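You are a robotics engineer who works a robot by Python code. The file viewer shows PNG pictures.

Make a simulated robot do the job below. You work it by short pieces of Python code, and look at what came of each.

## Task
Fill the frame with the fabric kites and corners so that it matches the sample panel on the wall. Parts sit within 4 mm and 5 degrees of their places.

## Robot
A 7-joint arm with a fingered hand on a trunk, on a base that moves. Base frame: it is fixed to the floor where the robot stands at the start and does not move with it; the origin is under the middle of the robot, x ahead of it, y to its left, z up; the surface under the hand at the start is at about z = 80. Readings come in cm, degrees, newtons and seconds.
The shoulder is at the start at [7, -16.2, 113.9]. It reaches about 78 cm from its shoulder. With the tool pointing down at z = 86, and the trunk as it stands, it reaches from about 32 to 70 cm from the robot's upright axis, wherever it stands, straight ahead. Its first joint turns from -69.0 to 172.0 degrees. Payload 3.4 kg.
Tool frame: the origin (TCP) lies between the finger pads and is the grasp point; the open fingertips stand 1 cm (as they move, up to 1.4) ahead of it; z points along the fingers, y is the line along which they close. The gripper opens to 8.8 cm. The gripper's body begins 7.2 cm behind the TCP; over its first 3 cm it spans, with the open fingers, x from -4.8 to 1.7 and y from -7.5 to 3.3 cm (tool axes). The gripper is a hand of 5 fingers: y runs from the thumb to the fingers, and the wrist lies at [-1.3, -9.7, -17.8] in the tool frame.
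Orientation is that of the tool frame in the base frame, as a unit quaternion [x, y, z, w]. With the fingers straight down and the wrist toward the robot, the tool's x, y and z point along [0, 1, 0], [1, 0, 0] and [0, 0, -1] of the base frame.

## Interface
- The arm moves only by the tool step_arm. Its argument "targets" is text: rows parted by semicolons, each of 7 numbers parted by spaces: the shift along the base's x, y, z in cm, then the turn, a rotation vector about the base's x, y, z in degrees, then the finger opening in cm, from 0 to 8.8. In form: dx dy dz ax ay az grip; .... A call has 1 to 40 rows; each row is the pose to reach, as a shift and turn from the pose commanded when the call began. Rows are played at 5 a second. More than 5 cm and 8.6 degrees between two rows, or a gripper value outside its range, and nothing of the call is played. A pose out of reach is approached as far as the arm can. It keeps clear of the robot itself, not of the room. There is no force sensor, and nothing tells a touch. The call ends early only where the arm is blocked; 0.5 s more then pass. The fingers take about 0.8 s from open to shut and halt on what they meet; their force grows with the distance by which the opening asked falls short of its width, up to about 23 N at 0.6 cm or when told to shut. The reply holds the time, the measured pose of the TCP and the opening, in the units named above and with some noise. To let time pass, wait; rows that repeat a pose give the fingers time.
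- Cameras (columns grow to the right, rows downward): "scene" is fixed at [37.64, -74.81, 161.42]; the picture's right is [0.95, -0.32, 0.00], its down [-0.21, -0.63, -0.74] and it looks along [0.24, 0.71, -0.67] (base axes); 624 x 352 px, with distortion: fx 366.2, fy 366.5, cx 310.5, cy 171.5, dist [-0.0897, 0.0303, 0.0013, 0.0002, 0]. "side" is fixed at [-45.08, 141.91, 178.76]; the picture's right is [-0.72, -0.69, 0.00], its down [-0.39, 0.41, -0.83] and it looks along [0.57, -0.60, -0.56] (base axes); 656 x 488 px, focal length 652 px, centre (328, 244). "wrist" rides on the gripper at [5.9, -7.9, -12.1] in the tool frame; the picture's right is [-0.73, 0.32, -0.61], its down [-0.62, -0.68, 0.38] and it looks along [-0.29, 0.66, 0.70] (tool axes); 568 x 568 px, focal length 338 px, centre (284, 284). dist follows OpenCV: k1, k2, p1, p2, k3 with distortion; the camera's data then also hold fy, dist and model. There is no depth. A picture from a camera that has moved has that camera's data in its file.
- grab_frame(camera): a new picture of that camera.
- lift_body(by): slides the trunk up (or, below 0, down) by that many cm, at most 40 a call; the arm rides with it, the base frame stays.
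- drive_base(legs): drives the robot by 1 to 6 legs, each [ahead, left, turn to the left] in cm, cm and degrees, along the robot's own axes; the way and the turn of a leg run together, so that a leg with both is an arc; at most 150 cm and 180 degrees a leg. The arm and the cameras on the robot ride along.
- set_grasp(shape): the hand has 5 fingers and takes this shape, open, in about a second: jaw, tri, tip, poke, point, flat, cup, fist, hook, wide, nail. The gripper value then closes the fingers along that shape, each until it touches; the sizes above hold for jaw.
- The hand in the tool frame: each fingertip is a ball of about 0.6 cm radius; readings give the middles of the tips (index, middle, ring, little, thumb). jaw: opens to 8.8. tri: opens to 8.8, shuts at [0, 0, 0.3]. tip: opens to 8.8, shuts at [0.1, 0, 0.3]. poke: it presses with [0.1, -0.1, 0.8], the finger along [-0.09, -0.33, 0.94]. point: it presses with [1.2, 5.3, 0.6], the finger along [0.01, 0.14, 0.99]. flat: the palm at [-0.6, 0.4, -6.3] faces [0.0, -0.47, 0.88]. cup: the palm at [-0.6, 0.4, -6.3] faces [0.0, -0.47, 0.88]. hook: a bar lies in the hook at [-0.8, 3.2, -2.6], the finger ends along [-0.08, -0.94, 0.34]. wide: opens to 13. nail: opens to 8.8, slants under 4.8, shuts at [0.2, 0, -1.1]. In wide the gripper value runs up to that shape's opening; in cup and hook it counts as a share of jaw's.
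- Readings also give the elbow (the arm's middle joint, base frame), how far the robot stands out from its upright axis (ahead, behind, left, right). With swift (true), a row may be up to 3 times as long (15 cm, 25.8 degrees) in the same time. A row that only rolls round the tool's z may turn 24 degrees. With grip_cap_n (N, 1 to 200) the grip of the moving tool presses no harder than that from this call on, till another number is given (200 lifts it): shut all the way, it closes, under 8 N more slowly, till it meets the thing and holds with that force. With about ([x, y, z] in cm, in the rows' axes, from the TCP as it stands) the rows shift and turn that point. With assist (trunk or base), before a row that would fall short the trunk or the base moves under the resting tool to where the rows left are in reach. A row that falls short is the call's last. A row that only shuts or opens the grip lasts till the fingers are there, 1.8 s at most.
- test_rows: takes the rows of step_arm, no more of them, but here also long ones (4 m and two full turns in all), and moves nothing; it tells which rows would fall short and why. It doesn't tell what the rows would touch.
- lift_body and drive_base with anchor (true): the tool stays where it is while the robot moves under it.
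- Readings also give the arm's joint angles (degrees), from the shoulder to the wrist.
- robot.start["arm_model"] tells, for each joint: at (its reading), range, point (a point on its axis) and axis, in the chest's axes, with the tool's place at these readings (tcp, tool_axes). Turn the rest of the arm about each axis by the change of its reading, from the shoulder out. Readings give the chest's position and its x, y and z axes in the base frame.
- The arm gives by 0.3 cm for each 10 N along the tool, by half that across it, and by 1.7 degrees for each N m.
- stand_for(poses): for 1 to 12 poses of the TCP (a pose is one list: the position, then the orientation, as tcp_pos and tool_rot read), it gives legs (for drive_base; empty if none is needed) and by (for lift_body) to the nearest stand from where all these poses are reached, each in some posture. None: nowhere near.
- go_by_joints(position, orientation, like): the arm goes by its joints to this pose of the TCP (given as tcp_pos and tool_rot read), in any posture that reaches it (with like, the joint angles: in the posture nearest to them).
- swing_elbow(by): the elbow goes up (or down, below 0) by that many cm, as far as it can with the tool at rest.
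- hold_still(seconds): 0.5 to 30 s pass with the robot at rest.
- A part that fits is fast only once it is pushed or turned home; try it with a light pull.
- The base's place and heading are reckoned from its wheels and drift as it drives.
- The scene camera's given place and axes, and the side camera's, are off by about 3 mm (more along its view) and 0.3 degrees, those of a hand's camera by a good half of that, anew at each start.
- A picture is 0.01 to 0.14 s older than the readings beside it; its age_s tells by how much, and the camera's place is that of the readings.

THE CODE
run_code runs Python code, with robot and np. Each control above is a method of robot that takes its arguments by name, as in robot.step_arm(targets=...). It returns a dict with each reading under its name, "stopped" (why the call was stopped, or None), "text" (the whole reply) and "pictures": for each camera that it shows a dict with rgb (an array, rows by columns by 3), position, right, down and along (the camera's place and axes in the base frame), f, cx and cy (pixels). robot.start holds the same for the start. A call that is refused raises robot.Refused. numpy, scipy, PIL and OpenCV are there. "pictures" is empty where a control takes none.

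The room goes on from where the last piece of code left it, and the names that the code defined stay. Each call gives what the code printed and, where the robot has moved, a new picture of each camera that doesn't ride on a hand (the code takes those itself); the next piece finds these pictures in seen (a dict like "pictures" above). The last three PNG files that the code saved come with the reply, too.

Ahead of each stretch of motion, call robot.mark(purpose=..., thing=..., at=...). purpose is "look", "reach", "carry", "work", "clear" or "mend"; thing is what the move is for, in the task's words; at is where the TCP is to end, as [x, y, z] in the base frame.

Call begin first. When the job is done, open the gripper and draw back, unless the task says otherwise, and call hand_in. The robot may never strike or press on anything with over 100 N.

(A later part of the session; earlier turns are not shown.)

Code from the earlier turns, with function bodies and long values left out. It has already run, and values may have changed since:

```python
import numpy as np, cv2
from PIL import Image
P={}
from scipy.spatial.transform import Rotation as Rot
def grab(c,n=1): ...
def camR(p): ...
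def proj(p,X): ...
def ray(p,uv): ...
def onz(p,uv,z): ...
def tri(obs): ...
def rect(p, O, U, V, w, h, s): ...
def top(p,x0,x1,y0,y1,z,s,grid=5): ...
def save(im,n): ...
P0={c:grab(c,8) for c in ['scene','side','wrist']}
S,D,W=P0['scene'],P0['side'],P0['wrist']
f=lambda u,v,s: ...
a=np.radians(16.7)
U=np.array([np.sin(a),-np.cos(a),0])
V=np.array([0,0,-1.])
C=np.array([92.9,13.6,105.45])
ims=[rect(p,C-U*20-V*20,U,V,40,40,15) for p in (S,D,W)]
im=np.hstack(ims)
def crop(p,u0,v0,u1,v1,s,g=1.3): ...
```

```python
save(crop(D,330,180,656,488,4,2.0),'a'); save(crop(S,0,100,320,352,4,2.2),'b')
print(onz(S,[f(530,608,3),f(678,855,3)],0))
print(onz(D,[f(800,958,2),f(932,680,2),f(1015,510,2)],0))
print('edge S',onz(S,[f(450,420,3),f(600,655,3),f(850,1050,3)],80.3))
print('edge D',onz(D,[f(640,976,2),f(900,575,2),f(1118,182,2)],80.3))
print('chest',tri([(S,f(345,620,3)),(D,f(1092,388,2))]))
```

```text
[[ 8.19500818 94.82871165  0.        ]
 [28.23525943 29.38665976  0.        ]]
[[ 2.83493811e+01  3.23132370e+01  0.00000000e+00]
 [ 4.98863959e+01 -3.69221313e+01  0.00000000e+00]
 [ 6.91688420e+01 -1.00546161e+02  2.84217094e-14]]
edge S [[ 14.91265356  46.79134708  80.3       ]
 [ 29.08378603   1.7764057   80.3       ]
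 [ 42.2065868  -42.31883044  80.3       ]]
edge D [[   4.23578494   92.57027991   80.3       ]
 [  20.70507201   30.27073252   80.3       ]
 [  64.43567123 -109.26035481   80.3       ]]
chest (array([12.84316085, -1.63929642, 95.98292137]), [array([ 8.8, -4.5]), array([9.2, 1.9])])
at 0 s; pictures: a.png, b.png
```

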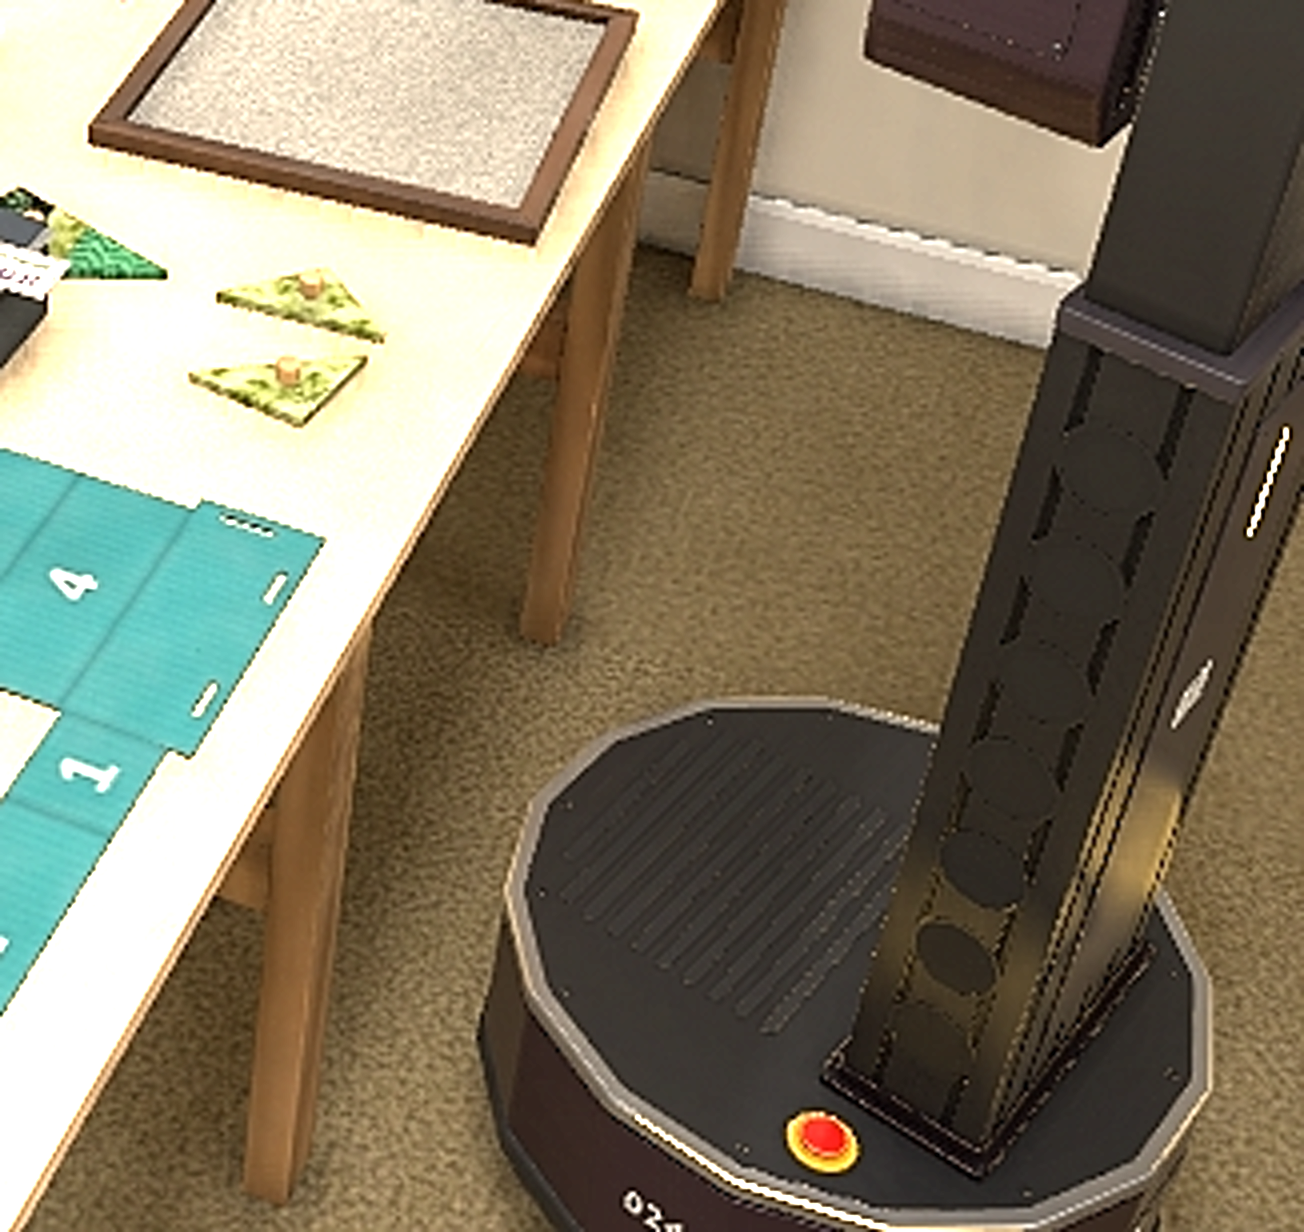

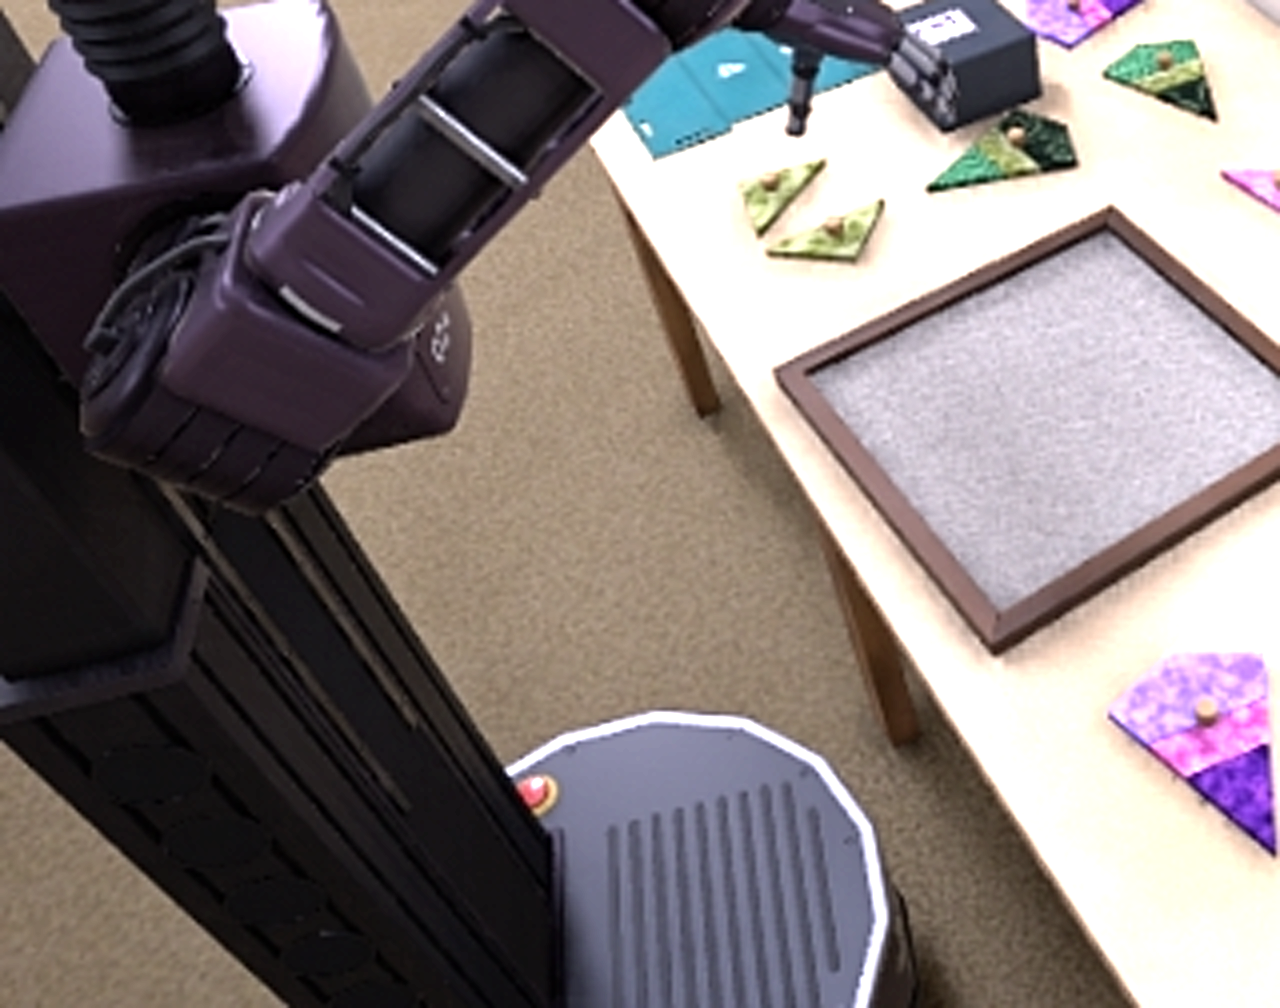

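```python
for i in range(4):
    r=robot.grab_frame(camera='wrist'); p=r['pictures']['wrist']; print(p['position'],p['along'],p['right'],r['text'][:200])
AM=robot.start['arm_model']
q0=np.array(AM['at']); JP=np.array(AM['point']); JA=np.array(AM['axis']); JA/=np.linalg.norm(JA,axis=1,keepdims=True); JR=np.array(AM['range'])
T0=np.array(AM['tcp']); R0=np.array(AM['tool_axes']).T
def fk(q):
    R=np.eye(3);t=np.zeros(3); pts=[];axs=[]
    for i in range(7):
        pts.append(R@JP[i]+t); axs.append(R@JA[i])
        Ri=cv2.Rodrigues(JA[i]*np.radians(q[i]-q0[i]))[0]
        t=R@(JP[i]-Ri@JP[i])+t; R=R@Ri
    return R@T0+t,R@R0,np.array(pts),np.array(axs)
def Rz(a):
    a=np.radians(a);return np.array([[np.cos(a),-np.sin(a),0],[np.sin(a),np.cos(a),0],[0,0,1]])
RD=np.array([[0,1,0],[1,0,0],[0,0,-1.]])
def Rtool(psi): return Rz(psi)@RD
def ik(p,R,q,it=60):
    q=np.array(q,float); lo=JR[:,0]+3;hi=JR[:,1]-3; mid=(lo+hi)/2; hw=(hi-lo)/2
    for k in range(it):
        t,Rc,pts,axs=fk(q)
        e=np.r_[p-t,20*cv2.Rodrigues(R@Rc.T)[0].ravel()]
        J=np.r_[np.cross(axs,t-pts).T,20*axs.T]
        Jp=J.T@np.linalg.inv(J@J.T+1.0*np.eye(6))
        g=-((q-mid)/hw)**5*0.15
        n=np.linalg.norm(e)
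        if n<0.03 and k>6: break
        dq=Jp@(e*min(1,8/max(n,1e-9)))+(np.eye(7)-Jp@J)@g*(k<it-10)
        q=np.clip(q+np.degrees(dq),lo,hi)
    return q,n
print(fk(np.zeros(7))[2].round(1),fk(np.zeros(7))[3].round(2))
def yawrange(p,base,zc):
    pl=Rz(-base[2])@(np.array(p)-[base[0],base[1],zc])
    best=None
    for ps in (30,0,60,90):
        for qi in (q0,[60,40,-40,70,30,-20,40]):
            q,n=ik(pl,Rtool(ps),qi,100)
            if n<0.2: best=(ps,q);break
        if best: break
    if not best: return None
    out=[]
    for sg in(-1,1):
        ps,q=best
        while abs(ps)<260:
            q2,n=ik(pl,Rtool(ps+sg*8),q)
            if n>0.2: break
            ps+=sg*8;q=q2
        out.append(round(ps+base[2]))
    return out
import time
t=time.time()
pts={'GA1':(69.5,44),'GA2':(92,-16),'GB1':(53,36),'GB2':(84.5,8.7),'PA1':(63.5,57),'PA2':(51,-27),'K1':(74.3,22),'K2':(74.5,1.5),'O1':(30.5,36),'O2':(35,28),'fNL':(34.5,9.3),'fNR':(42.5,-12.5),'fFL':(56,17.3),'fFR':(64.3,-4.5),'fc':(49.3,2.3)}
for base,zc in [((0,0,0),114),((18,-9,17),114),((18,-9,50),114),((18,-9,50),125)]:
    print(base,zc,{k:yawrange([*v,83],base,zc) for k,v in pts.items()})
print(time.time()-t)
```

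```text
[ 31.67  18.01 115.24] [ 0.6572 -0.2883 -0.6964] [ 0.3239 -0.7263  0.6063] taken
[ 31.67  18.01 115.24] [ 0.6572 -0.2883 -0.6964] [ 0.3239 -0.7263  0.6063] taken
[ 31.67  18.01 115.24] [ 0.6572 -0.2883 -0.6964] [ 0.3239 -0.7263  0.6063] taken
[ 31.67  18.01 115.24] [ 0.6572 -0.2883 -0.6964] [ 0.3239 -0.7263  0.6063] taken
[[  6.9  -9.5   0. ]
 [  6.9 -16.1   0. ]
 [  6.9 -16.1  -9.3]
 [  9.8 -16.1 -30.9]
 [  7.  -16.1 -39.2]
 [  7.  -16.2 -57. ]
 [  7.  -16.2 -62.5]] [[ 0. -1.  0.]
 [-1.  0. -0.]
 [ 0. -0. -1.]
 [-0. -1.  0.]
 [ 0. -0. -1.]
 [ 0. -1.  0.]
 [ 0. -0. -1.]]
(0, 0, 0) 114 {'GA1': None, 'GA2': None, 'GB1': None, 'GB2': None, 'PA1': None, 'PA2': [-98, 94], 'K1': None, 'K2': None, 'O1': None, 'O2': [30, 126], 'fNL': [-18, 182], 'fNR': [-2, 150], 'fFL': [-18, 86], 'fFR': [-50, 70], 'fc': [-74, 134]}
(18, -9, 17) 114 {'GA1': None, 'GA2': [-39, 33], 'GB1': None, 'GB2': [-9, 55], 'PA1': None, 'PA2': [53, 157], 'K1': [7, 71], 'K2': [-49, 119], 'O1': None, 'O2': [77, 141], 'fNL': [77, 229], 'fNR': None, 'fFL': [-9, 159], 'fFR': [-65, 159], 'fc': [47, 279]}
(18, -9, 50) 114 {'GA1': None, 'GA2': [-62, 66], 'GB1': [0, 152], 'GB2': [-40, 104], 'PA1': None, 'PA2': [32, 232], 'K1': [-24, 128], 'K2': [0, 144], 'O1': [48, 192], 'O2': [16, 208], 'fNL': None, 'fNR': None, 'fFL': [40, 192], 'fFR': [16, 168], 'fc': [124, 316]}
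(18, -9, 50) 125 {'GA1': None, 'GA2': None, 'GB1': [0, 136], 'GB2': [56, 80], 'PA1': None, 'PA2': [10, 138], 'K1': [80, 112], 'K2': [-16, 152], 'O1': [56, 176], 'O2': [64, 208], 'fNL': [8, 312], 'fNR': [40, 272], 'fFL': [40, 208], 'fFR': [8, 304], 'fc': [48, 304]}
6.5414955615997314
at 0 s; pictures: none, as the robot has not moved
```

```python
SH=np.array([6.95,-16.12,0.]); 
tz,Rz0,pz,az=fk(np.zeros(7)); WR0=pz[5]; WT=Rz0.T@(WR0-tz); print(WT,Rz0.round(3))
E0=pz[3]-SH; E0[1]=0; F0=WR0-pz[3]; F0[1]=0
def Ry_(a): return Rot.from_rotvec(np.outer(np.atleast_1d(a),[0,-1,0])).as_matrix()
q4s=np.radians(np.linspace(12,144,300)); dd=np.linalg.norm(E0+Ry_(q4s)@F0,axis=1)
SW=np.radians(np.arange(-180,180,5.))
def ikall(p,R):
    w=p+R@WT-SH; d=np.linalg.norm(w)
    if d>dd.max() or d<dd.min(): return None
    q4=np.interp(-d,-dd,q4s); R4=Ry_(q4)[0]; w0=E0+R4@F0
    a0=w0/np.linalg.norm(w0); b0=E0-a0*(E0@a0); b0/=np.linalg.norm(b0); M0=np.c_[a0,b0,np.cross(a0,b0)]
    a=w/d; dn=np.array([0,0,-1.]); b=dn-a*(dn@a); b/=np.linalg.norm(b); c=np.cross(a,b)
    B=np.outer(np.cos(SW),b)+np.outer(np.sin(SW),c)
    M=np.stack([np.tile(a,(len(SW),1)),B,np.cross(a,B)],-1); Rs=M@M0.T
    e=-Rot.from_matrix(Rs).as_euler('YXZ',degrees=True)
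    Rw=np.transpose(Rs@R4,(0,2,1))@R@Rz0.T
    g=-Rot.from_matrix(Rw).as_euler('ZYZ',degrees=True)
    wr=lambda x:(x+180)%360-180
    out=[]
    for ee in (e,np.c_[wr(e[:,0]+180),wr(180-e[:,1]),wr(e[:,2]+180)]):
        for gg in (g,np.c_[wr(g[:,0]+180),-g[:,1],wr(g[:,2]+180)]):
            out.append(np.c_[ee,np.full(len(SW),np.degrees(q4)),gg])
    Q=np.array(out); el=SH+Rs@E0
    m=np.minimum(Q-JR[:,0],JR[:,1]-Q).min(-1)
    return Q,m,el
Q,m,el=ikall(T0,R0); i=np.unravel_index(np.abs(Q-q0).sum(-1).argmin(),m.shape); print(i,Q[i].round(1),np.degrees(SW[i[1]]))
def local(p,psi,base,zc): return Rz(-base[2])@(np.array(p,float)-[base[0],base[1],zc]),Rtool(psi-base[2])
def marg(p,psi,base,zc,br=(1,)):
    pl,R=local(p,psi,base,zc); o=ikall(pl,R)
    if o is None: return -99
    w=pl+R@WT
    if w[0]<24 and abs(w[1])<20: return -50
    Q,m,el=o; ok=(el[:,2]+zc>98)
    return max(np.where(ok,m[b],-99).max() for b in br)
def yr(p,base,zc,br=(1,),mm=4):
    ps=np.arange(-120,241,10); ok=np.array([marg(p,s,base,zc,br)>mm for s in ps]); out=[];st=None
    for s,o in zip(list(ps)+[250],list(ok)+[False]):
        if o and st is None: st=s
        if not o and st is not None: out.append((int(st),int(s-10)));st=None
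    return out
b=(i[0],)
for base,zc in [((0,0,0),114),((12,-8,17),114),((18,-9,17),114),((18,-9,17),125),((12,-8,50),114),((18,-9,50),114),((18,-9,50),125)]:
    print(base,zc,{k:yr([*v,83],base,zc,b) for k,v in pts.items()})
```

```text
[ -1.25681551  -9.69087987 -17.77990202] [[-0.     0.799 -0.601]
 [ 1.    -0.    -0.   ]
 [-0.001 -0.601 -0.799]]
(np.int64(0), np.int64(10)) [ 127.6   -1.6 -107.3  113.5   83.4  -73.9  116.1] -130.0
(0, 0, 0) 114 {'GA1': [], 'GA2': [], 'GB1': [], 'GB2': [], 'PA1': [], 'PA2': [(-80, 110), (220, 220)], 'K1': [], 'K2': [], 'O1': [], 'O2': [(40, 120)], 'fNL': [(-10, 200)], 'fNR': [(-60, -50), (-30, 180)], 'fFL': [(-10, 90)], 'fFR': [(-60, 70)], 'fc': [(-70, 140)]}
(12, -8, 17) 114 {'GA1': [], 'GA2': [], 'GB1': [], 'GB2': [], 'PA1': [], 'PA2': [(30, 210)], 'K1': [], 'K2': [(-50, 90)], 'O1': [], 'O2': [(60, 150)], 'fNL': [(90, 230)], 'fNR': [(-120, -70), (100, 240)], 'fFL': [(-20, 150)], 'fFR': [(-70, 150)], 'fc': [(-120, -110), (-20, 240)]}
(18, -9, 17) 114 {'GA1': [], 'GA2': [(-40, 30)], 'GB1': [], 'GB2': [(-10, 50)], 'PA1': [], 'PA2': [(60, 190)], 'K1': [(10, 70)], 'K2': [(-50, 120)], 'O1': [], 'O2': [(80, 130)], 'fNL': [(120, 220)], 'fNR': [(-120, -90), (140, 240)], 'fFL': [(0, 170)], 'fFR': [(-60, 180)], 'fc': [(-120, -80), (30, 240)]}
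(18, -9, 17) 125 {'GA1': [], 'GA2': [], 'GB1': [], 'GB2': [], 'PA1': [], 'PA2': [(-120, -120), (-20, 240)], 'K1': [], 'K2': [(-60, 100)], 'O1': [], 'O2': [(60, 130)], 'fNL': [(120, 220)], 'fNR': [(-120, -90), (90, 240)], 'fFL': [(0, 150)], 'fFR': [(-60, 180)], 'fc': [(-120, -70), (40, 240)]}
(12, -8, 50) 114 {'GA1': [], 'GA2': [(-40, 20)], 'GB1': [(-20, 140)], 'GB2': [(-40, 70)], 'PA1': [], 'PA2': [(-120, -100), (50, 240)], 'K1': [(-40, 100)], 'K2': [(-100, 130)], 'O1': [(30, 190)], 'O2': [(-10, 220)], 'fNL': [(-120, -30), (140, 240)], 'fNR': [(130, 220)], 'fFL': [(-30, 190)], 'fFR': [(-120, 170), (190, 240)], 'fc': [(-120, -120), (90, 240)]}
(18, -9, 50) 114 {'GA1': [], 'GA2': [(-80, 60)], 'GB1': [(-10, 160)], 'GB2': [(-70, 100)], 'PA1': [], 'PA2': [(40, 230)], 'K1': [(-50, 130)], 'K2': [(-120, 150), (240, 240)], 'O1': [(50, 190)], 'O2': [(30, 230)], 'fNL': [(-120, -50), (160, 240)], 'fNR': [], 'fFL': [(-20, 210)], 'fFR': [(-120, -90), (-10, -10), (30, 240)], 'fc': [(-120, -70), (120, 240)]}
(18, -9, 50) 125 {'GA1': [], 'GA2': [(-60, 40)], 'GB1': [(-10, 130)], 'GB2': [(-50, 80)], 'PA1': [], 'PA2': [(-120, 240)], 'K1': [(-40, 110)], 'K2': [(-110, 150)], 'O1': [(50, 170)], 'O2': [(40, 220)], 'fNL': [(-120, -50), (130, 240)], 'fNR': [(50, 220)], 'fFL': [(-20, 220)], 'fFR': [(-120, -80), (0, 240)], 'fc': [(-120, -70), (70, 240)]}
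at 0 s; pictures: none, as the robot has not moved
```

```python
nv=np.array([np.cos(np.radians(16.7)),np.sin(np.radians(16.7))]); tv=np.array([-nv[1],nv[0]])
FC=np.array([49.3,2.3]); FA=20.6
def slot(th,r): 
    a=np.radians(th+FA-90); return FC+r*np.array([np.cos(a),np.sin(a)]),th+FA-90
pts.update(PB1=(56,104),PB2=(39,102))
jobs={'O1':('O1',135,15.9,-74),'O2':('O2',315,15.9,-41),'K1a':('K1',225,15.9,131),'K2a':('K2',45,15.9,-47),'K1b':('K1',45,15.9,-49),'K2b':('K2',225,15.9,133),
'GA1a':('GA1',22.5,9.3,-148),'GA2a':('GA2',202.5,9.3,30),'GA1b':('GA1',202.5,9.3,32),'GA2b':('GA2',22.5,9.3,-150),'GB1':('GB1',67.5,9.3,-23),'GB2':('GB2',247.5,9.3,63.5),'PA1':('PA1',292.5,9.3,32),'PA2':('PA2',112.5,9.3,-52)}
PS=np.arange(-80,200,15)
def okset(p,base,zc,pss,mm=5): return np.array([marg([*p,84],s,base,zc,(0,))>mm for s in pss])
def stand(n,t,h): xy=n*nv+t*tv; return (xy[0],xy[1],h)
def report(base,zc):
    o={}
    for k,(pc,th,r,dr) in jobs.items():
        a=okset(pts[pc],base,zc,PS)
        if not a.any(): continue
        b=okset(slot(th,r)[0],base,zc,PS[a]+dr)
        if b.any(): o[k]=PS[a][b].tolist()
    return o
t0=time.time()
for n,t,h in [(0,0,0),(0,0,17),(4,-4,40),(6,-6,60),(10,-10,40),(10,-10,60),(12,-12,75),(16,-14,30),(16,-14,50),(16,-14,70),(16,-14,90),(6,10,50),(6,10,75),(6,20,50),(6,20,75)]:
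    for zc in (114,124):
        print((n,t,h,zc),{k:(v[0],v[-1],len(v)) for k,v in report(stand(n,t,h),zc).items()})
print(time.time()-t0)
```

```text
(0, 0, 0, 114) {'O2': (40, 115, 6), 'PA2': (10, 100, 7)}
(0, 0, 0, 124) {'O2': (40, 100, 5), 'PA2': (10, 100, 7)}
(0, 0, 17, 114) {'O1': (40, 145, 8), 'O2': (70, 160, 7), 'K2a': (-5, 25, 3), 'K2b': (-5, 25, 3), 'GB1': (40, 55, 2), 'PA2': (-5, 115, 9)}
(0, 0, 17, 124) {'O1': (40, 130, 7), 'O2': (40, 160, 9), 'PA2': (-5, 115, 9)}
(4, -4, 40, 114) {'O1': (40, 190, 11), 'O2': (115, 190, 6), 'K1a': (-5, 55, 5), 'K2a': (-80, 85, 12), 'K1b': (-5, 55, 5), 'K2b': (-5, 85, 7), 'GB1': (10, 115, 8), 'PA2': (40, 190, 10)}
(4, -4, 40, 124) {'O1': (25, 175, 11), 'O2': (55, 190, 10), 'K2a': (-65, 70, 10), 'K2b': (-50, 70, 9), 'GB1': (-5, 100, 8), 'PA2': (-65, 190, 14)}
(6, -6, 60, 114) {'O1': (-20, 190, 9), 'O2': (115, 190, 6), 'K1a': (25, 100, 6), 'K2a': (-80, 100, 13), 'K1b': (-50, 100, 11), 'K2b': (25, 100, 6), 'GB1': (-20, 145, 12), 'PA2': (-80, 190, 13)}
(6, -6, 60, 124) {'O1': (-5, 190, 11), 'O2': (55, 190, 10), 'K1a': (-35, 70, 8), 'K2a': (-80, 100, 13), 'K1b': (-35, 70, 8), 'K2b': (-35, 100, 10), 'GB1': (-35, 145, 13), 'GB2': (10, 25, 2), 'PA2': (-80, 190, 16)}
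(10, -10, 40, 114) {'O1': (55, 175, 9), 'O2': (190, 190, 1), 'K1a': (10, 85, 6), 'K2a': (-80, 115, 7), 'K1b': (55, 85, 3), 'K2b': (10, 115, 8), 'GA2b': (-35, -5, 3), 'GB1': (40, 130, 7), 'PA2': (85, 190, 8)}
(10, -10, 40, 124) {'O1': (55, 160, 8), 'O2': (115, 190, 6), 'K1a': (-5, 70, 6), 'K2a': (-80, 115, 11), 'K1b': (10, 70, 4), 'K2b': (-20, 115, 10), 'GB1': (25, 115, 7), 'PA2': (70, 190, 9)}
(10, -10, 60, 114) {'O1': (100, 190, 7), 'O2': (175, 190, 2), 'K1a': (40, 115, 6), 'K2a': (-80, 130, 15), 'K1b': (-50, 115, 12), 'K2b': (40, 130, 7), 'GA2b': (-50, 25, 6), 'GB1': (-5, 160, 8), 'PA2': (100, 190, 7)}
(10, -10, 60, 124) {'O1': (85, 190, 8), 'O2': (85, 190, 8), 'K1a': (-5, 100, 8), 'K2a': (-80, 130, 15), 'K1b': (-50, 100, 11), 'K2b': (-20, 130, 11), 'GB1': (-5, 145, 11), 'GB2': (40, 55, 2), 'PA2': (-80, 190, 12)}
(12, -12, 75, 114) {'O1': (10, 190, 8), 'K1a': (85, 130, 4), 'K2a': (-80, 130, 12), 'K1b': (-65, 130, 11), 'K2b': (85, 130, 4), 'GA1a': (10, 55, 4), 'GA2b': (-65, 40, 8), 'GB1': (85, 175, 7), 'PA2': (130, 190, 5)}
(12, -12, 75, 124) {'O1': (-5, 190, 9), 'O2': (-80, 190, 6), 'K1a': (10, 115, 8), 'K2a': (-80, 130, 15), 'K1b': (-65, 115, 13), 'K2b': (10, 130, 9), 'GA1a': (40, 55, 2), 'GA2b': (-50, 10, 5), 'GB1': (-50, 175, 15), 'GB2': (55, 85, 3), 'PA2': (-80, 190, 9)}
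(16, -14, 30, 114) {'K1a': (10, 100, 7), 'K2a': (70, 145, 6), 'K1b': (70, 100, 3), 'K2b': (-5, 115, 9), 'GA2b': (-65, 55, 9), 'GB1': (55, 115, 5), 'GB2': (85, 85, 1), 'PA2': (70, 190, 9)}
(16, -14, 30, 124) {'O2': (145, 175, 3), 'K1a': (-5, 85, 7), 'K2a': (-65, 130, 7), 'K1b': (55, 85, 3), 'K2b': (-5, 115, 9), 'GA2b': (-50, 40, 7), 'GB1': (55, 100, 4), 'GB2': (55, 70, 2), 'PA2': (70, 190, 9)}
(16, -14, 50, 114) {'O1': (100, 190, 7), 'K1a': (40, 130, 7), 'K2a': (-80, 160, 7), 'K1b': (115, 130, 2), 'K2b': (40, 160, 9), 'GA2a': (-80, -50, 3), 'GA2b': (-80, 10, 7), 'GB1': (115, 160, 4), 'PA2': (130, 190, 5)}
(16, -14, 50, 124) {'O1': (100, 175, 6), 'O2': (160, 190, 3), 'K1a': (10, 115, 8), 'K2a': (-80, 160, 10), 'K1b': (-50, 115, 5), 'K2b': (10, 160, 11), 'GA2b': (-65, 55, 9), 'GB1': (55, 145, 7), 'GB2': (85, 85, 1), 'PA2': (100, 190, 7)}
(16, -14, 70, 114) {'O1': (145, 190, 4), 'K1a': (85, 145, 5), 'K2a': (-80, 145, 9), 'K1b': (-80, 145, 9), 'K2b': (85, 145, 5), 'GA1a': (10, 40, 3), 'GA2a': (-80, -80, 1), 'GA2b': (-80, 40, 9), 'GB1': (115, 175, 5), 'PA2': (160, 190, 3)}
(16, -14, 70, 124) {'O1': (115, 190, 6), 'O2': (115, 190, 5), 'K1a': (40, 145, 8), 'K2a': (-80, 175, 18), 'K1b': (-65, 145, 15), 'K2b': (40, 175, 10), 'GA1a': (25, 55, 3), 'GA2b': (-80, 40, 9), 'GB1': (40, 175, 10), 'GB2': (85, 100, 2), 'PA2': (-80, 190, 7)}
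(16, -14, 90, 114) {'O1': (40, 190, 5), 'K2a': (-80, 100, 6), 'K1b': (-80, 100, 6), 'GA1a': (-20, 40, 5), 'GA2b': (-80, 40, 9), 'GB1': (-80, 190, 10), 'PA2': (160, 190, 3)}
(16, -14, 90, 124) {'O1': (40, 190, 11), 'O2': (145, 190, 4), 'K1a': (40, 145, 8), 'K2a': (-80, 145, 16), 'K1b': (-80, 145, 16), 'K2b': (40, 145, 8), 'GA1a': (-5, 100, 8), 'GA1b': (85, 100, 2), 'GA2b': (-65, 25, 7), 'GB1': (-80, 190, 19), 'GB2': (85, 100, 2), 'PA2': (-80, 190, 6)}
(6, 10, 50, 114) {'O1': (-65, 190, 9), 'O2': (-80, 190, 8), 'K1a': (10, 85, 6), 'K2a': (-80, 70, 11), 'K1b': (-65, 85, 11), 'K2b': (10, 70, 5), 'GA1a': (-5, 70, 6), 'GA1b': (55, 70, 2), 'GB1': (-20, 145, 12), 'GB2': (10, 10, 1), 'PA2': (-80, 190, 9)}
(6, 10, 50, 124) {'O1': (-65, 190, 10), 'O2': (-80, 190, 11), 'K1a': (-50, 55, 8), 'K2a': (-80, 55, 10), 'K1b': (-50, 55, 8), 'K2b': (-65, 55, 9), 'GA1a': (25, 25, 1), 'GA1b': (25, 25, 1), 'GB1': (-50, 160, 15), 'PA2': (-80, 190, 12)}
(6, 10, 75, 114) {'O1': (130, 190, 5), 'O2': (190, 190, 1), 'K1a': (-20, 70, 7), 'K2a': (-80, 55, 10), 'K1b': (-80, 85, 12), 'K2b': (-20, 55, 6), 'GA1a': (-35, 85, 9), 'GA1b': (25, 85, 5), 'GB1': (-80, 115, 14), 'GB2': (-5, -5, 1), 'PA1': (-5, 10, 2), 'PA2': (-80, 10, 7)}
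(6, 10, 75, 124) {'O1': (-80, 190, 11), 'O2': (-80, 190, 5), 'K1a': (-65, 70, 10), 'K2a': (-80, 40, 9), 'K1b': (-65, 70, 10), 'K2b': (-65, 40, 8), 'GA1a': (-5, 70, 6), 'GA1b': (-20, 70, 7), 'GB1': (-80, 130, 15), 'PA1': (10, 40, 3), 'PA2': (-80, 25, 8)}
(6, 20, 50, 114) {'O1': (-80, 190, 8), 'O2': (190, 190, 1), 'K1a': (-50, 70, 9), 'K2a': (-80, 40, 9), 'K1b': (-65, 70, 10), 'K2b': (-65, 40, 8), 'GA1a': (-5, 70, 6), 'GA1b': (10, 70, 5), 'GB1': (-5, 130, 10), 'PA1': (-5, 25, 3), 'PA2': (-80, 25, 8)}
(6, 20, 50, 124) {'O1': (-80, 190, 9), 'O2': (55, 100, 4), 'K1a': (-50, 40, 7), 'K2a': (-50, 10, 5), 'K1b': (-50, 40, 7), 'K2b': (-50, 10, 5), 'GA1a': (-5, 55, 5), 'GA1b': (-20, 55, 6), 'GB1': (-80, 130, 15), 'PA1': (25, 40, 2), 'PA2': (-80, 10, 7)}
(6, 20, 75, 114) {'O1': (145, 190, 4), 'K1a': (-20, 70, 7), 'K2a': (-65, 25, 7), 'K1b': (-65, 70, 10), 'K2b': (-35, 25, 5), 'GA1a': (-5, 85, 7), 'GA1b': (-20, 85, 4), 'GB1': (-80, 70, 11), 'PA1': (-5, -5, 1), 'PA2': (-80, -20, 5)}
(6, 20, 75, 124) {'O1': (-80, 190, 9), 'O2': (-80, 85, 4), 'K1a': (-65, 40, 7), 'K2a': (-50, -5, 4), 'K1b': (-65, 40, 8), 'K2b': (-50, -5, 3), 'GA1a': (-5, 70, 5), 'GA1b': (-50, 70, 9), 'GB1': (-80, 100, 13), 'PA1': (-20, 25, 4), 'PA2': (-80, -35, 4)}
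3.630819082260132
at 0 s; pictures: none, as the robot has not moved
```

```python
from scipy.ndimage import map_coordinates
def prep(p):
    if 'fl' not in p:
        a=p['rgb'].astype(np.float32); p['fl']=cv2.GaussianBlur(a,(0,0),0.5)
    return p['fl']
def samp(im,uv):
    return cv2.remap(im,uv[...,0].astype(np.float32),uv[...,1].astype(np.float32),cv2.INTER_CUBIC,borderMode=cv2.BORDER_REPLICATE)
def seg_profile(p,A,B,rng=4,step=0.125):
    a,b=proj(p,np.array([A,B])); L=np.linalg.norm(b-a); d=(b-a)/L; n=np.array([-d[1],d[0]])
    s=np.linspace(0,1,max(int(L),3)); c=proj(p,np.array(A)+s[:,None]*(np.array(B)-A)); o=np.arange(-rng,rng+1e-6,step)
    return o,samp(prep(p),c[:,None,:]+o[None,:,None]*n).mean(0),n,c.mean(0)
# zoom with ticks for hand picking
def zoom(p,u,v,h=20,s=12,g=1.5):
    jj,ii=np.meshgrid(np.arange(2*h*s),np.arange(2*h*s)); uv=np.stack([u-h+jj/s,v-h+ii/s],-1)
    return np.clip(samp(p['rgb'].astype(np.float32),uv)*g,0,255).astype(np.uint8)
def frame_rect(p,c,ang,z,h=18,s=30,g=1.5):
    a=np.radians(ang); up=np.array([np.cos(a),np.sin(a),0]); rt=np.array([np.sin(a),-np.cos(a),0])
    im=rect(p,np.array([*c,z])+h*up-h*rt,rt,-up,2*h,2*h,s); return np.clip(im*float(g),0,255).astype(np.uint8)
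save(frame_rect(W,FC,FA,82.0,18,35),'a')
save(np.clip(rect(W,C-U*17-V*17,U,V,34,34,40)*1.5,0,255).astype(np.uint8),'b')
```

```text
at 0 s; pictures: a.png, b.png
```

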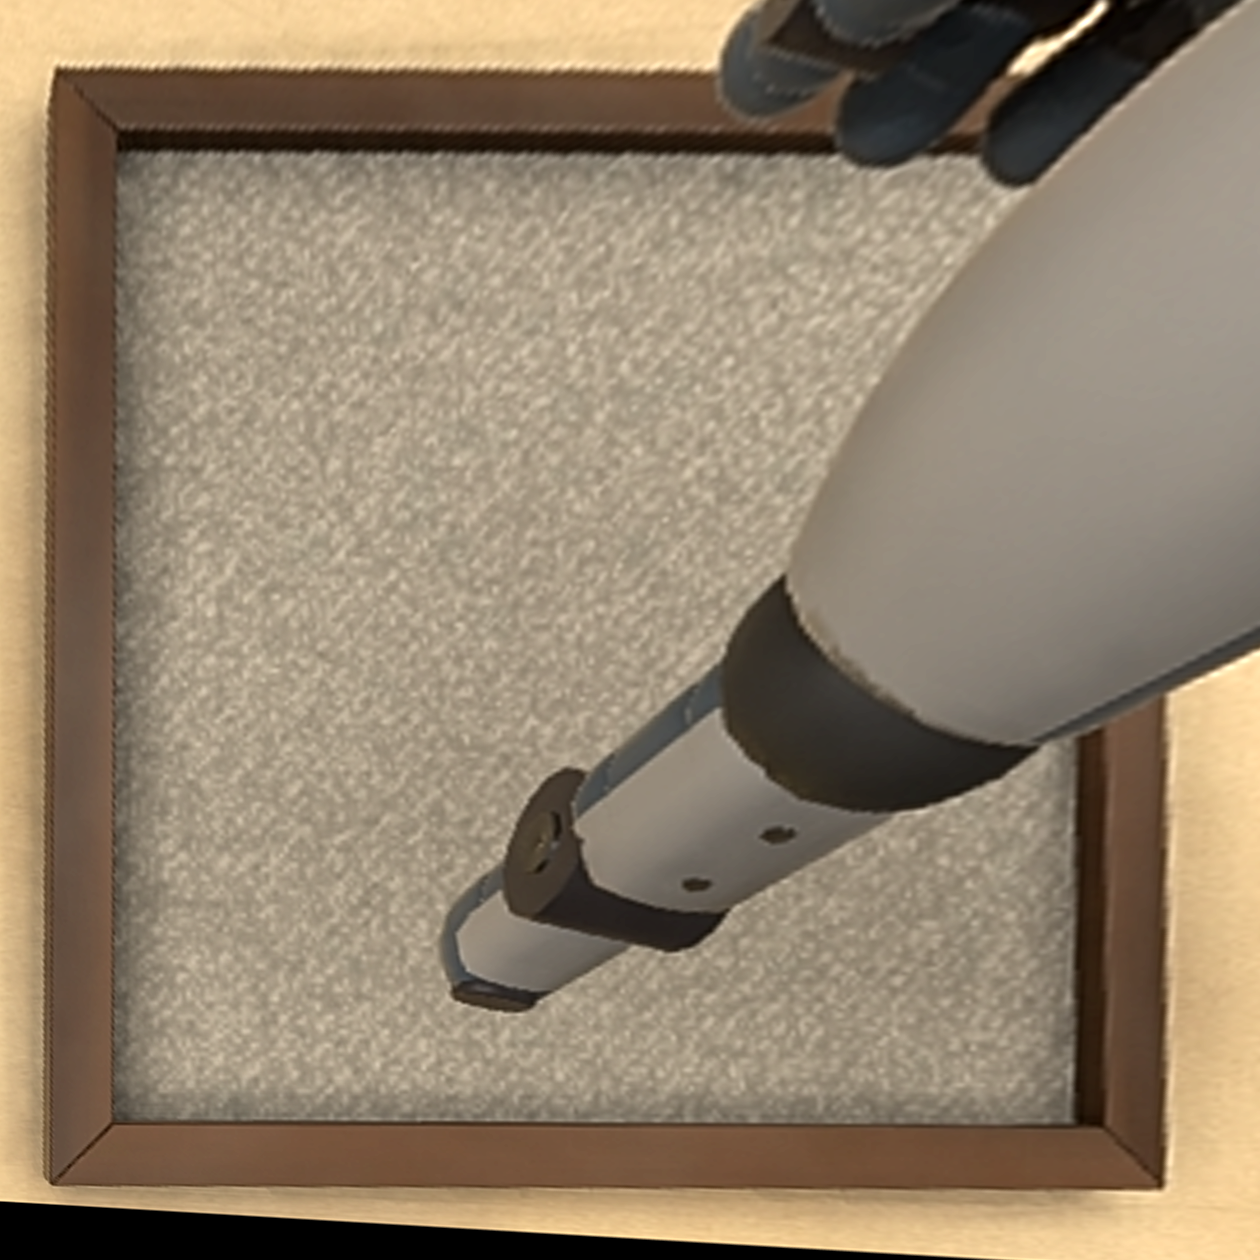

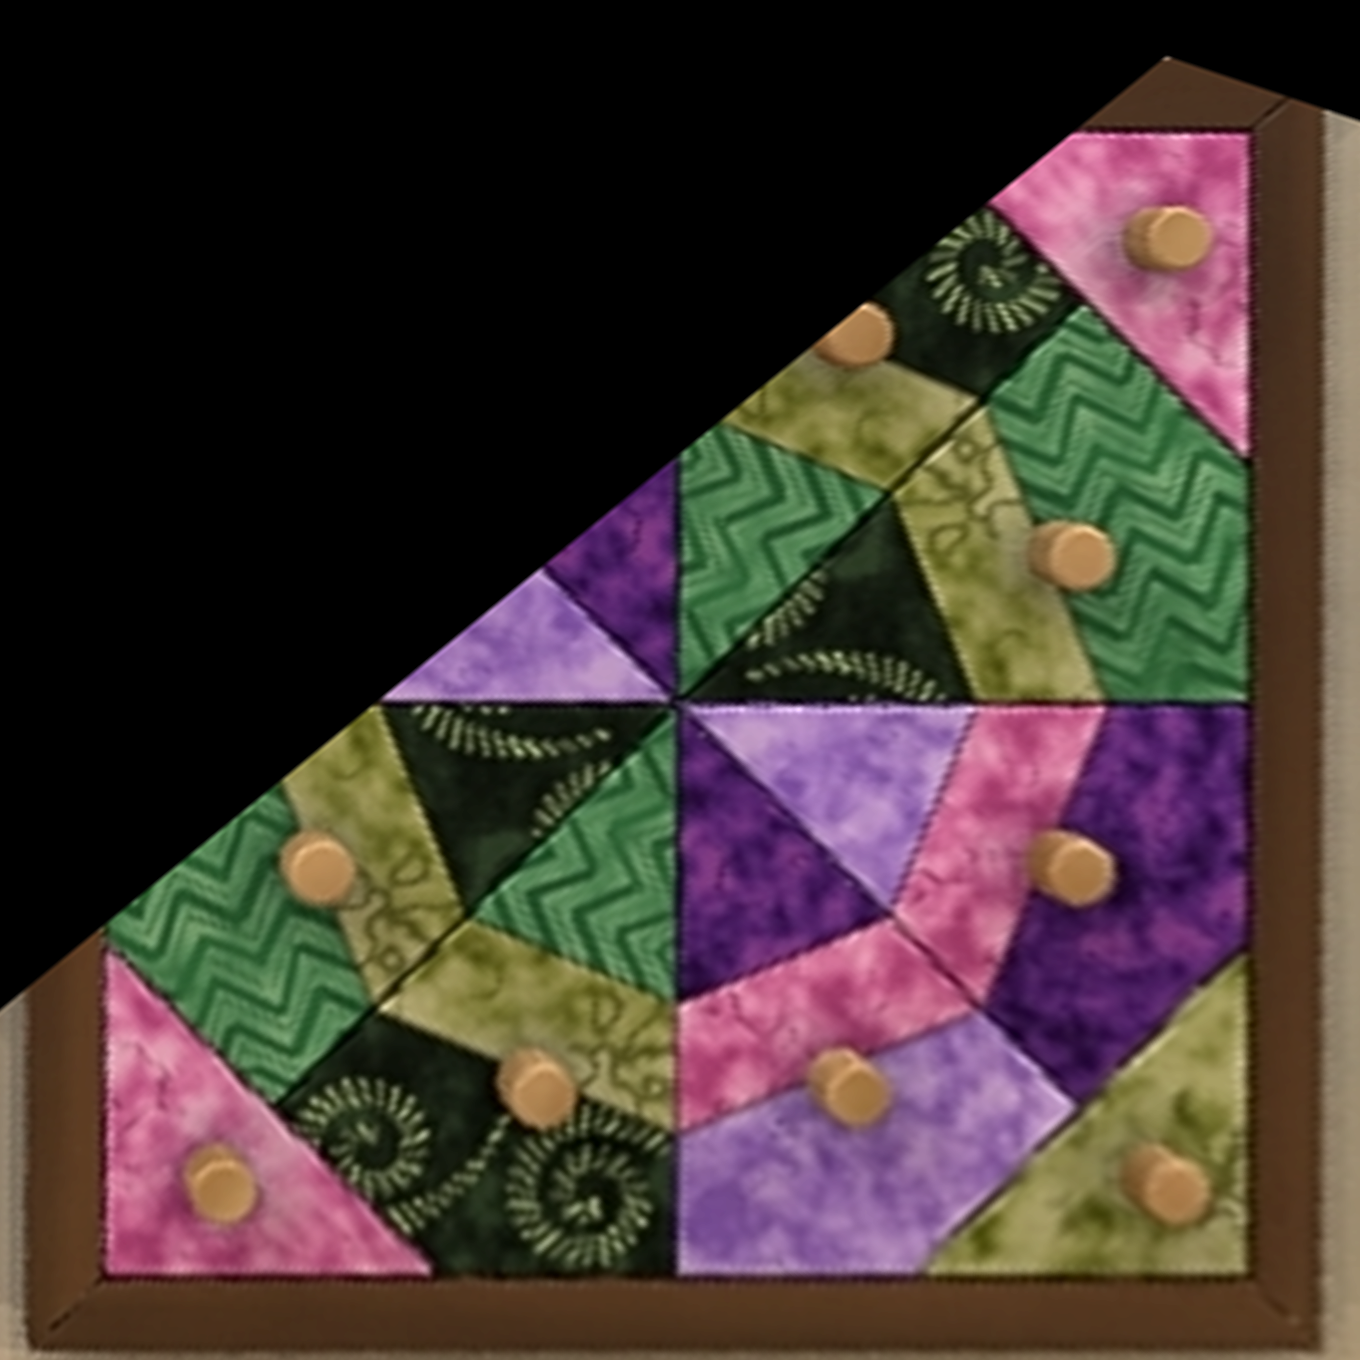

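```python
lim={'GB1':(-10,50),'GB2':(-25,65),'GA2':(-20,70),'GA1':(-50,105),'PA1':(-30,100),'K1':(-50,105),'K2':(-60,120),'O1':(-60,170),'O2':(-60,170),'PA2':(-30,150)}
from functools import lru_cache
def best(k,base,zc):
    pc,th,r,dr=jobs[k]; sp=slot(th,r)[0]; res=(-99,None)
    for s in range(lim[pc][0],lim[pc][1]+1,10):
        if not -70<=s+dr<=165: continue
        m=marg([*pts[pc],83],s,base,zc,(0,))
        if m<=res[0]: continue
        m=min(m,marg([*sp,83],s+dr,base,zc,(0,)))
        if m<=res[0]: continue
        m=min(m,marg([*((sp+pts[pc])/2),90],s+dr/2,base,zc,(0,)))
        if m>res[0]: res=(round(m),s)
    return res
def legclear(n,t):
    return min(np.hypot(max(35.3-n,0),max(a-t,t-b,0))-26.1 for a,b in[(18,23.5),(-52.5,-47),(85.5,91.5)])
t0=time.time(); RES={}
for n,t in [(0,0),(4,-10),(4,0),(4,10),(4,20),(8,-14),(8,-6),(8,2),(12,-14),(12,-4),(16,-14),(16,-8)]:
    for h in (20,40,55,70,85):
        for zc in (114,122):
            RES[(n,t,h,zc)]={k:best(k,stand(n,t,h),zc) for k in jobs}
print(time.time()-t0)
for s,o in sorted(RES.items(),key=lambda x:-len({jobs[k][0] for k,v in x[1].items() if v[0]>=9}))[:22]:
    print(s,round(legclear(*s[:2]),1),{k:v for k,v in o.items() if v[0]>=6})
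for k in jobs: print(k,sorted([(o[k][0],s,o[k][1]) for s,o in RES.items()],key=lambda x:-x[0])[:3])
```

```text
15.697264194488525
(4, 20, 55, 122) 5.2 {'O1': (22, 170), 'O2': (9, 70), 'K1a': (20, -30), 'K2a': (36, -20), 'K1b': (37, -20), 'K2b': (22, -50), 'GA1b': (20, 0), 'GB1': (22, 40), 'PA1': (9, 30), 'PA2': (28, -10)}
(8, 2, 55, 122) 5.5 {'O1': (29, 170), 'O2': (10, 170), 'K1a': (15, 30), 'K2a': (26, -20), 'K1b': (26, 80), 'K2b': (15, 30), 'GA1b': (11, 50), 'GB1': (17, 50), 'GB2': (13, 35), 'PA2': (9, 50)}
(8, 2, 70, 122) 5.5 {'O1': (23, 170), 'O2': (9, 170), 'K1a': (12, 20), 'K2a': (32, -20), 'K1b': (32, -20), 'K2b': (10, 20), 'GA1a': (17, 80), 'GA1b': (17, 80), 'GB1': (13, 50), 'GB2': (15, 35), 'PA2': (11, 30)}
(4, 10, 55, 114) 6.2 {'O1': (27, 170), 'O2': (12, 170), 'K1a': (14, 30), 'K2a': (38, -20), 'K1b': (34, 10), 'K2b': (14, 30), 'GA1b': (11, 50), 'GB1': (19, 50), 'PA2': (15, -10)}
(4, 10, 85, 122) 6.2 {'O1': (13, 120), 'O2': (8, 80), 'K1a': (14, -20), 'K2a': (37, 0), 'K1b': (36, 40), 'K2b': (12, -20), 'GA1b': (15, 30), 'GB1': (21, 40), 'PA1': (11, 20), 'PA2': (19, -10)}
(8, -14, 55, 122) 16.0 {'O1': (32, 140), 'O2': (12, 170), 'K1a': (25, 30), 'K2a': (31, 100), 'K1b': (27, 80), 'K2b': (23, 30), 'GB1': (17, 50), 'GB2': (12, 55), 'PA2': (16, 120)}
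(8, -14, 70, 122) 16.0 {'O1': (36, 160), 'O2': (9, 170), 'K1a': (18, 30), 'K2a': (22, 90), 'K1b': (23, 90), 'K2b': (18, 30), 'GB1': (14, 50), 'GB2': (11, 65), 'PA2': (13, 150)}
(8, -6, 55, 122) 10.2 {'O1': (35, 170), 'O2': (10, 170), 'K1a': (17, 30), 'K2a': (28, 90), 'K1b': (27, 80), 'K2b': (18, 30), 'GB1': (18, 50), 'GB2': (10, 45), 'PA2': (11, 150)}
(8, -6, 85, 122) 10.2 {'O1': (22, 170), 'K1a': (11, 30), 'K2a': (28, -20), 'K1b': (28, -20), 'K2b': (9, 10), 'GA1b': (13, 70), 'GB1': (12, 50), 'GB2': (13, 45), 'PA2': (9, 40)}
(12, -14, 40, 122) 13.5 {'O1': (15, 110), 'O2': (11, 170), 'K1a': (28, 30), 'K2a': (28, 100), 'K1b': (24, 80), 'K2b': (21, 30), 'GA2a': (6, 30), 'GB1': (12, 50), 'GB2': (12, 55), 'PA2': (12, 150)}
(12, -14, 55, 122) 13.5 {'O1': (30, 140), 'O2': (9, 170), 'K1a': (19, 30), 'K2a': (27, 110), 'K1b': (24, 100), 'K2b': (14, 30), 'GB1': (10, 50), 'GB2': (9, 65), 'PA2': (13, 150)}
(0, 0, 55, 114) 13.5 {'O1': (36, 150), 'O2': (11, 160), 'K1a': (20, 30), 'K2a': (31, 30), 'K1b': (30, 40), 'K2b': (18, 20), 'GB1': (22, 50), 'PA2': (13, 40)}
(0, 0, 55, 122) 13.5 {'O1': (39, 150), 'O2': (11, 120), 'K1a': (22, 20), 'K2a': (34, 40), 'K1b': (22, 20), 'K2b': (27, 30), 'GB1': (31, 50), 'PA2': (14, 50)}
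(0, 0, 70, 114) 13.5 {'O1': (26, 150), 'O2': (14, 170), 'K1a': (14, 20), 'K2a': (37, -20), 'K1b': (38, 0), 'K2b': (14, 30), 'GB1': (24, 50), 'PA2': (12, -10)}
(0, 0, 70, 122) 13.5 {'O1': (34, 160), 'O2': (15, 170), 'K1a': (16, -20), 'K2a': (35, 0), 'K1b': (36, 0), 'K2b': (17, -20), 'GB1': (24, 50), 'PA2': (18, -10)}
(4, -10, 40, 114) 15.9 {'O1': (26, 120), 'O2': (16, 170), 'K1a': (26, 30), 'K2a': (32, 80), 'K1b': (16, 50), 'K2b': (27, 30), 'GB1': (22, 50), 'PA2': (14, 150)}
(4, -10, 55, 114) 15.9 {'O1': (37, 150), 'O2': (14, 170), 'K1a': (17, 30), 'K2a': (25, 90), 'K1b': (22, 60), 'K2b': (18, 30), 'GB1': (17, 50), 'PA2': (14, 150)}
(4, -10, 55, 122) 15.9 {'O1': (40, 140), 'O2': (14, 150), 'K1a': (27, 30), 'K2a': (35, 80), 'K1b': (22, 50), 'K2b': (28, 30), 'GB1': (23, 50), 'PA2': (10, 70)}
(4, -10, 70, 122) 15.9 {'O1': (38, 160), 'O2': (15, 170), 'K1a': (21, 30), 'K2a': (28, -20), 'K1b': (27, 30), 'K2b': (19, 30), 'GB1': (20, 50), 'GB2': (8, 25), 'PA2': (9, 60)}
(4, -10, 85, 122) 15.9 {'O1': (28, 160), 'O2': (13, 170), 'K1a': (14, 30), 'K2a': (31, -10), 'K1b': (31, -10), 'K2b': (14, 10), 'GB1': (19, 20), 'GB2': (8, 15), 'PA2': (10, 50)}
(4, 0, 40, 114) 10.0 {'O1': (36, 150), 'O2': (15, 170), 'K1a': (18, 30), 'K2a': (32, 60), 'K1b': (30, 60), 'K2b': (19, 30), 'GB1': (24, 50), 'PA2': (12, 90)}
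(4, 0, 40, 122) 10.0 {'O1': (38, 140), 'O2': (14, 140), 'K1a': (28, 30), 'K2a': (39, 60), 'K1b': (23, 40), 'K2b': (29, 30), 'GB1': (28, 50), 'PA2': (15, 60)}
O1 [(40, (0, 0, 40, 122), 130), (40, (4, -10, 55, 122), 140), (39, (0, 0, 55, 122), 150)]
O2 [(29, (0, 0, 20, 122), 130), (28, (0, 0, 20, 114), 140), (28, (4, 10, 20, 122), 150)]
K1a [(28, (4, 0, 40, 122), 30), (28, (4, 10, 40, 122), 30), (28, (12, -14, 40, 122), 30)]
K2a [(43, (4, 10, 85, 114), -10), (39, (0, 0, 85, 114), 20), (39, (4, 0, 40, 122), 60)]
K1b [(39, (4, 20, 55, 114), -20), (38, (0, 0, 70, 114), 0), (37, (0, 0, 85, 114), 10)]
K2b [(38, (4, -10, 20, 122), 10), (35, (4, -10, 40, 122), 30), (35, (4, 0, 20, 122), 10)]
GA1a [(30, (4, 10, 85, 114), 80), (28, (4, 20, 70, 114), 80), (26, (4, 20, 85, 114), 80)]
GA2a [(8, (16, -14, 20, 114), 50), (6, (12, -14, 40, 122), 30), (5, (8, -14, 40, 114), 10)]
GA1b [(20, (4, 20, 55, 122), 0), (19, (4, 20, 70, 122), 0), (18, (4, 0, 85, 122), 50)]
GA2b [(-99, (0, 0, 20, 114), None), (-99, (0, 0, 20, 122), None), (-99, (0, 0, 40, 114), None)]
GB1 [(42, (4, 20, 20, 122), 50), (36, (4, 20, 20, 114), 50), (35, (4, 10, 20, 122), 50)]
GB2 [(15, (8, 2, 70, 122), 35), (13, (8, -6, 85, 122), 45), (13, (8, 2, 55, 122), 35)]
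PA1 [(17, (4, 20, 70, 122), -10), (14, (8, 2, 70, 114), 60), (13, (4, 20, 85, 122), -10)]
PA2 [(31, (4, -10, 20, 122), 100), (30, (0, 0, 20, 122), 70), (30, (4, 0, 20, 122), 80)]
at 0 s; pictures: none, as the robot has not moved
```

```python
ST=dict(robot.start)
def upd(r,show=True):
    global ST
    ST={k:v for k,v in r.items() if k!='pictures'}
    if show: print('stopped',r['stopped'],'t',r['t'],'tcp',r['tcp_pos'],'yaw/tilt',ypr(r['tool_rot']),'grip',r['grip_width'],'q',r['joint angles'],'base',r['robot x, y, heading'],'chest',r['chest position'][2])
    return r
def ypr(q):
    M=Rot.from_quat(q).as_matrix()@RD.T
    return Rot.from_matrix(M).as_euler('ZYX',degrees=True).round(2).tolist()
def leg(frm,to):
    th=np.radians(to[2]-frm[2]); d=(Rz(-frm[2])@[to[0]-frm[0],to[1]-frm[1],0])[:2]
    if abs(th)>1e-3: d=np.linalg.solve(np.array([[np.sin(th),np.cos(th)-1],[1-np.cos(th),np.sin(th)]])/th,d)
    return [round(float(d[0]),2),round(float(d[1]),2),round(float(to[2]-frm[2]),2)]
robot.mark(purpose='reach',thing='olive corner',at=[35,28,83])
r=upd(robot.set_grasp(shape='tri')); print(r['fingertips'])
r=upd(robot.lift_body(by=7))
r=upd(robot.drive_base(legs=[leg(ST['robot x, y, heading'],stand(4,-2,38))])); print(stand(4,-2,38)); print(r['text'])
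W1=grab('wrist',4); save(crop(W1,0,0,568,568,2),'a')
```

```text
stopped None t 0.9 tcp [39.5, 12.36, 103.11] yaw/tilt [0.0, 0.0, 0.16] grip 8.64 q [126.5, -1.2, -106.5, 113.7, 82.8, -75.0, 116.0] base [-0.04, 0.42, -0.1] chest 113.88
[[0.65, 4.9, 0.23], [-0.69, 5.03, 0.21], [-2.1, -0.57, -4.17], [-3.13, -0.73, -4.69], [-0.06, -4.99, 0.1]]
stopped None t 2.4 tcp [39.64, 12.28, 110.06] yaw/tilt [0.0, 0.16, 0.16] grip 8.64 q [126.5, -1.2, -106.5, 113.5, 82.7, -75.0, 115.9] base [-0.04, 0.42, -0.1] chest 120.93
stopped None t 4.7 tcp [27.69, 32.84, 110.13] yaw/tilt [38.2, 0.1, 0.21] grip 8.64 q [126.5, -1.2, -106.5, 113.5, 82.8, -75.1, 115.9] base [4.5, -1.07, 38.1] chest 120.82
(np.float64(4.406011019080683), np.float64(-0.766202910291782), 38)
t: 4.7
tcp_pos: [27.69, 32.84, 110.13]
tool_rot: [0.437, 0.9, 0.0, -0.002]
grip_width: 8.64
shape: tri
fingertips: [[0.65, 4.9, 0.23], [-0.69, 5.03, 0.21], [-2.09, -0.61, -4.59], [-3.0, -0.8, -5.22], [-0.06, -4.99, 0.1]]
joint angles: [126.5, -1.2, -106.5, 113.5, 82.8, -75.1, 115.9]
elbow: [37.41, 8.92, 138.75]
trunk travel left (down, up): [-69.5, 24.5]
robot x, y, heading: [4.5, -1.07, 38.1]
stands out: [45.9, 26.1, 26.1, 26.1]
chest position: [4.45, -1.29, 120.82]
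chest axes: [[0.7847, 0.6199, -0.0002], [-0.6199, 0.7847, 0.0007], [0.0006, -0.0004, 1.0]]
at 5 s; pictures: scene, side, a.png
```

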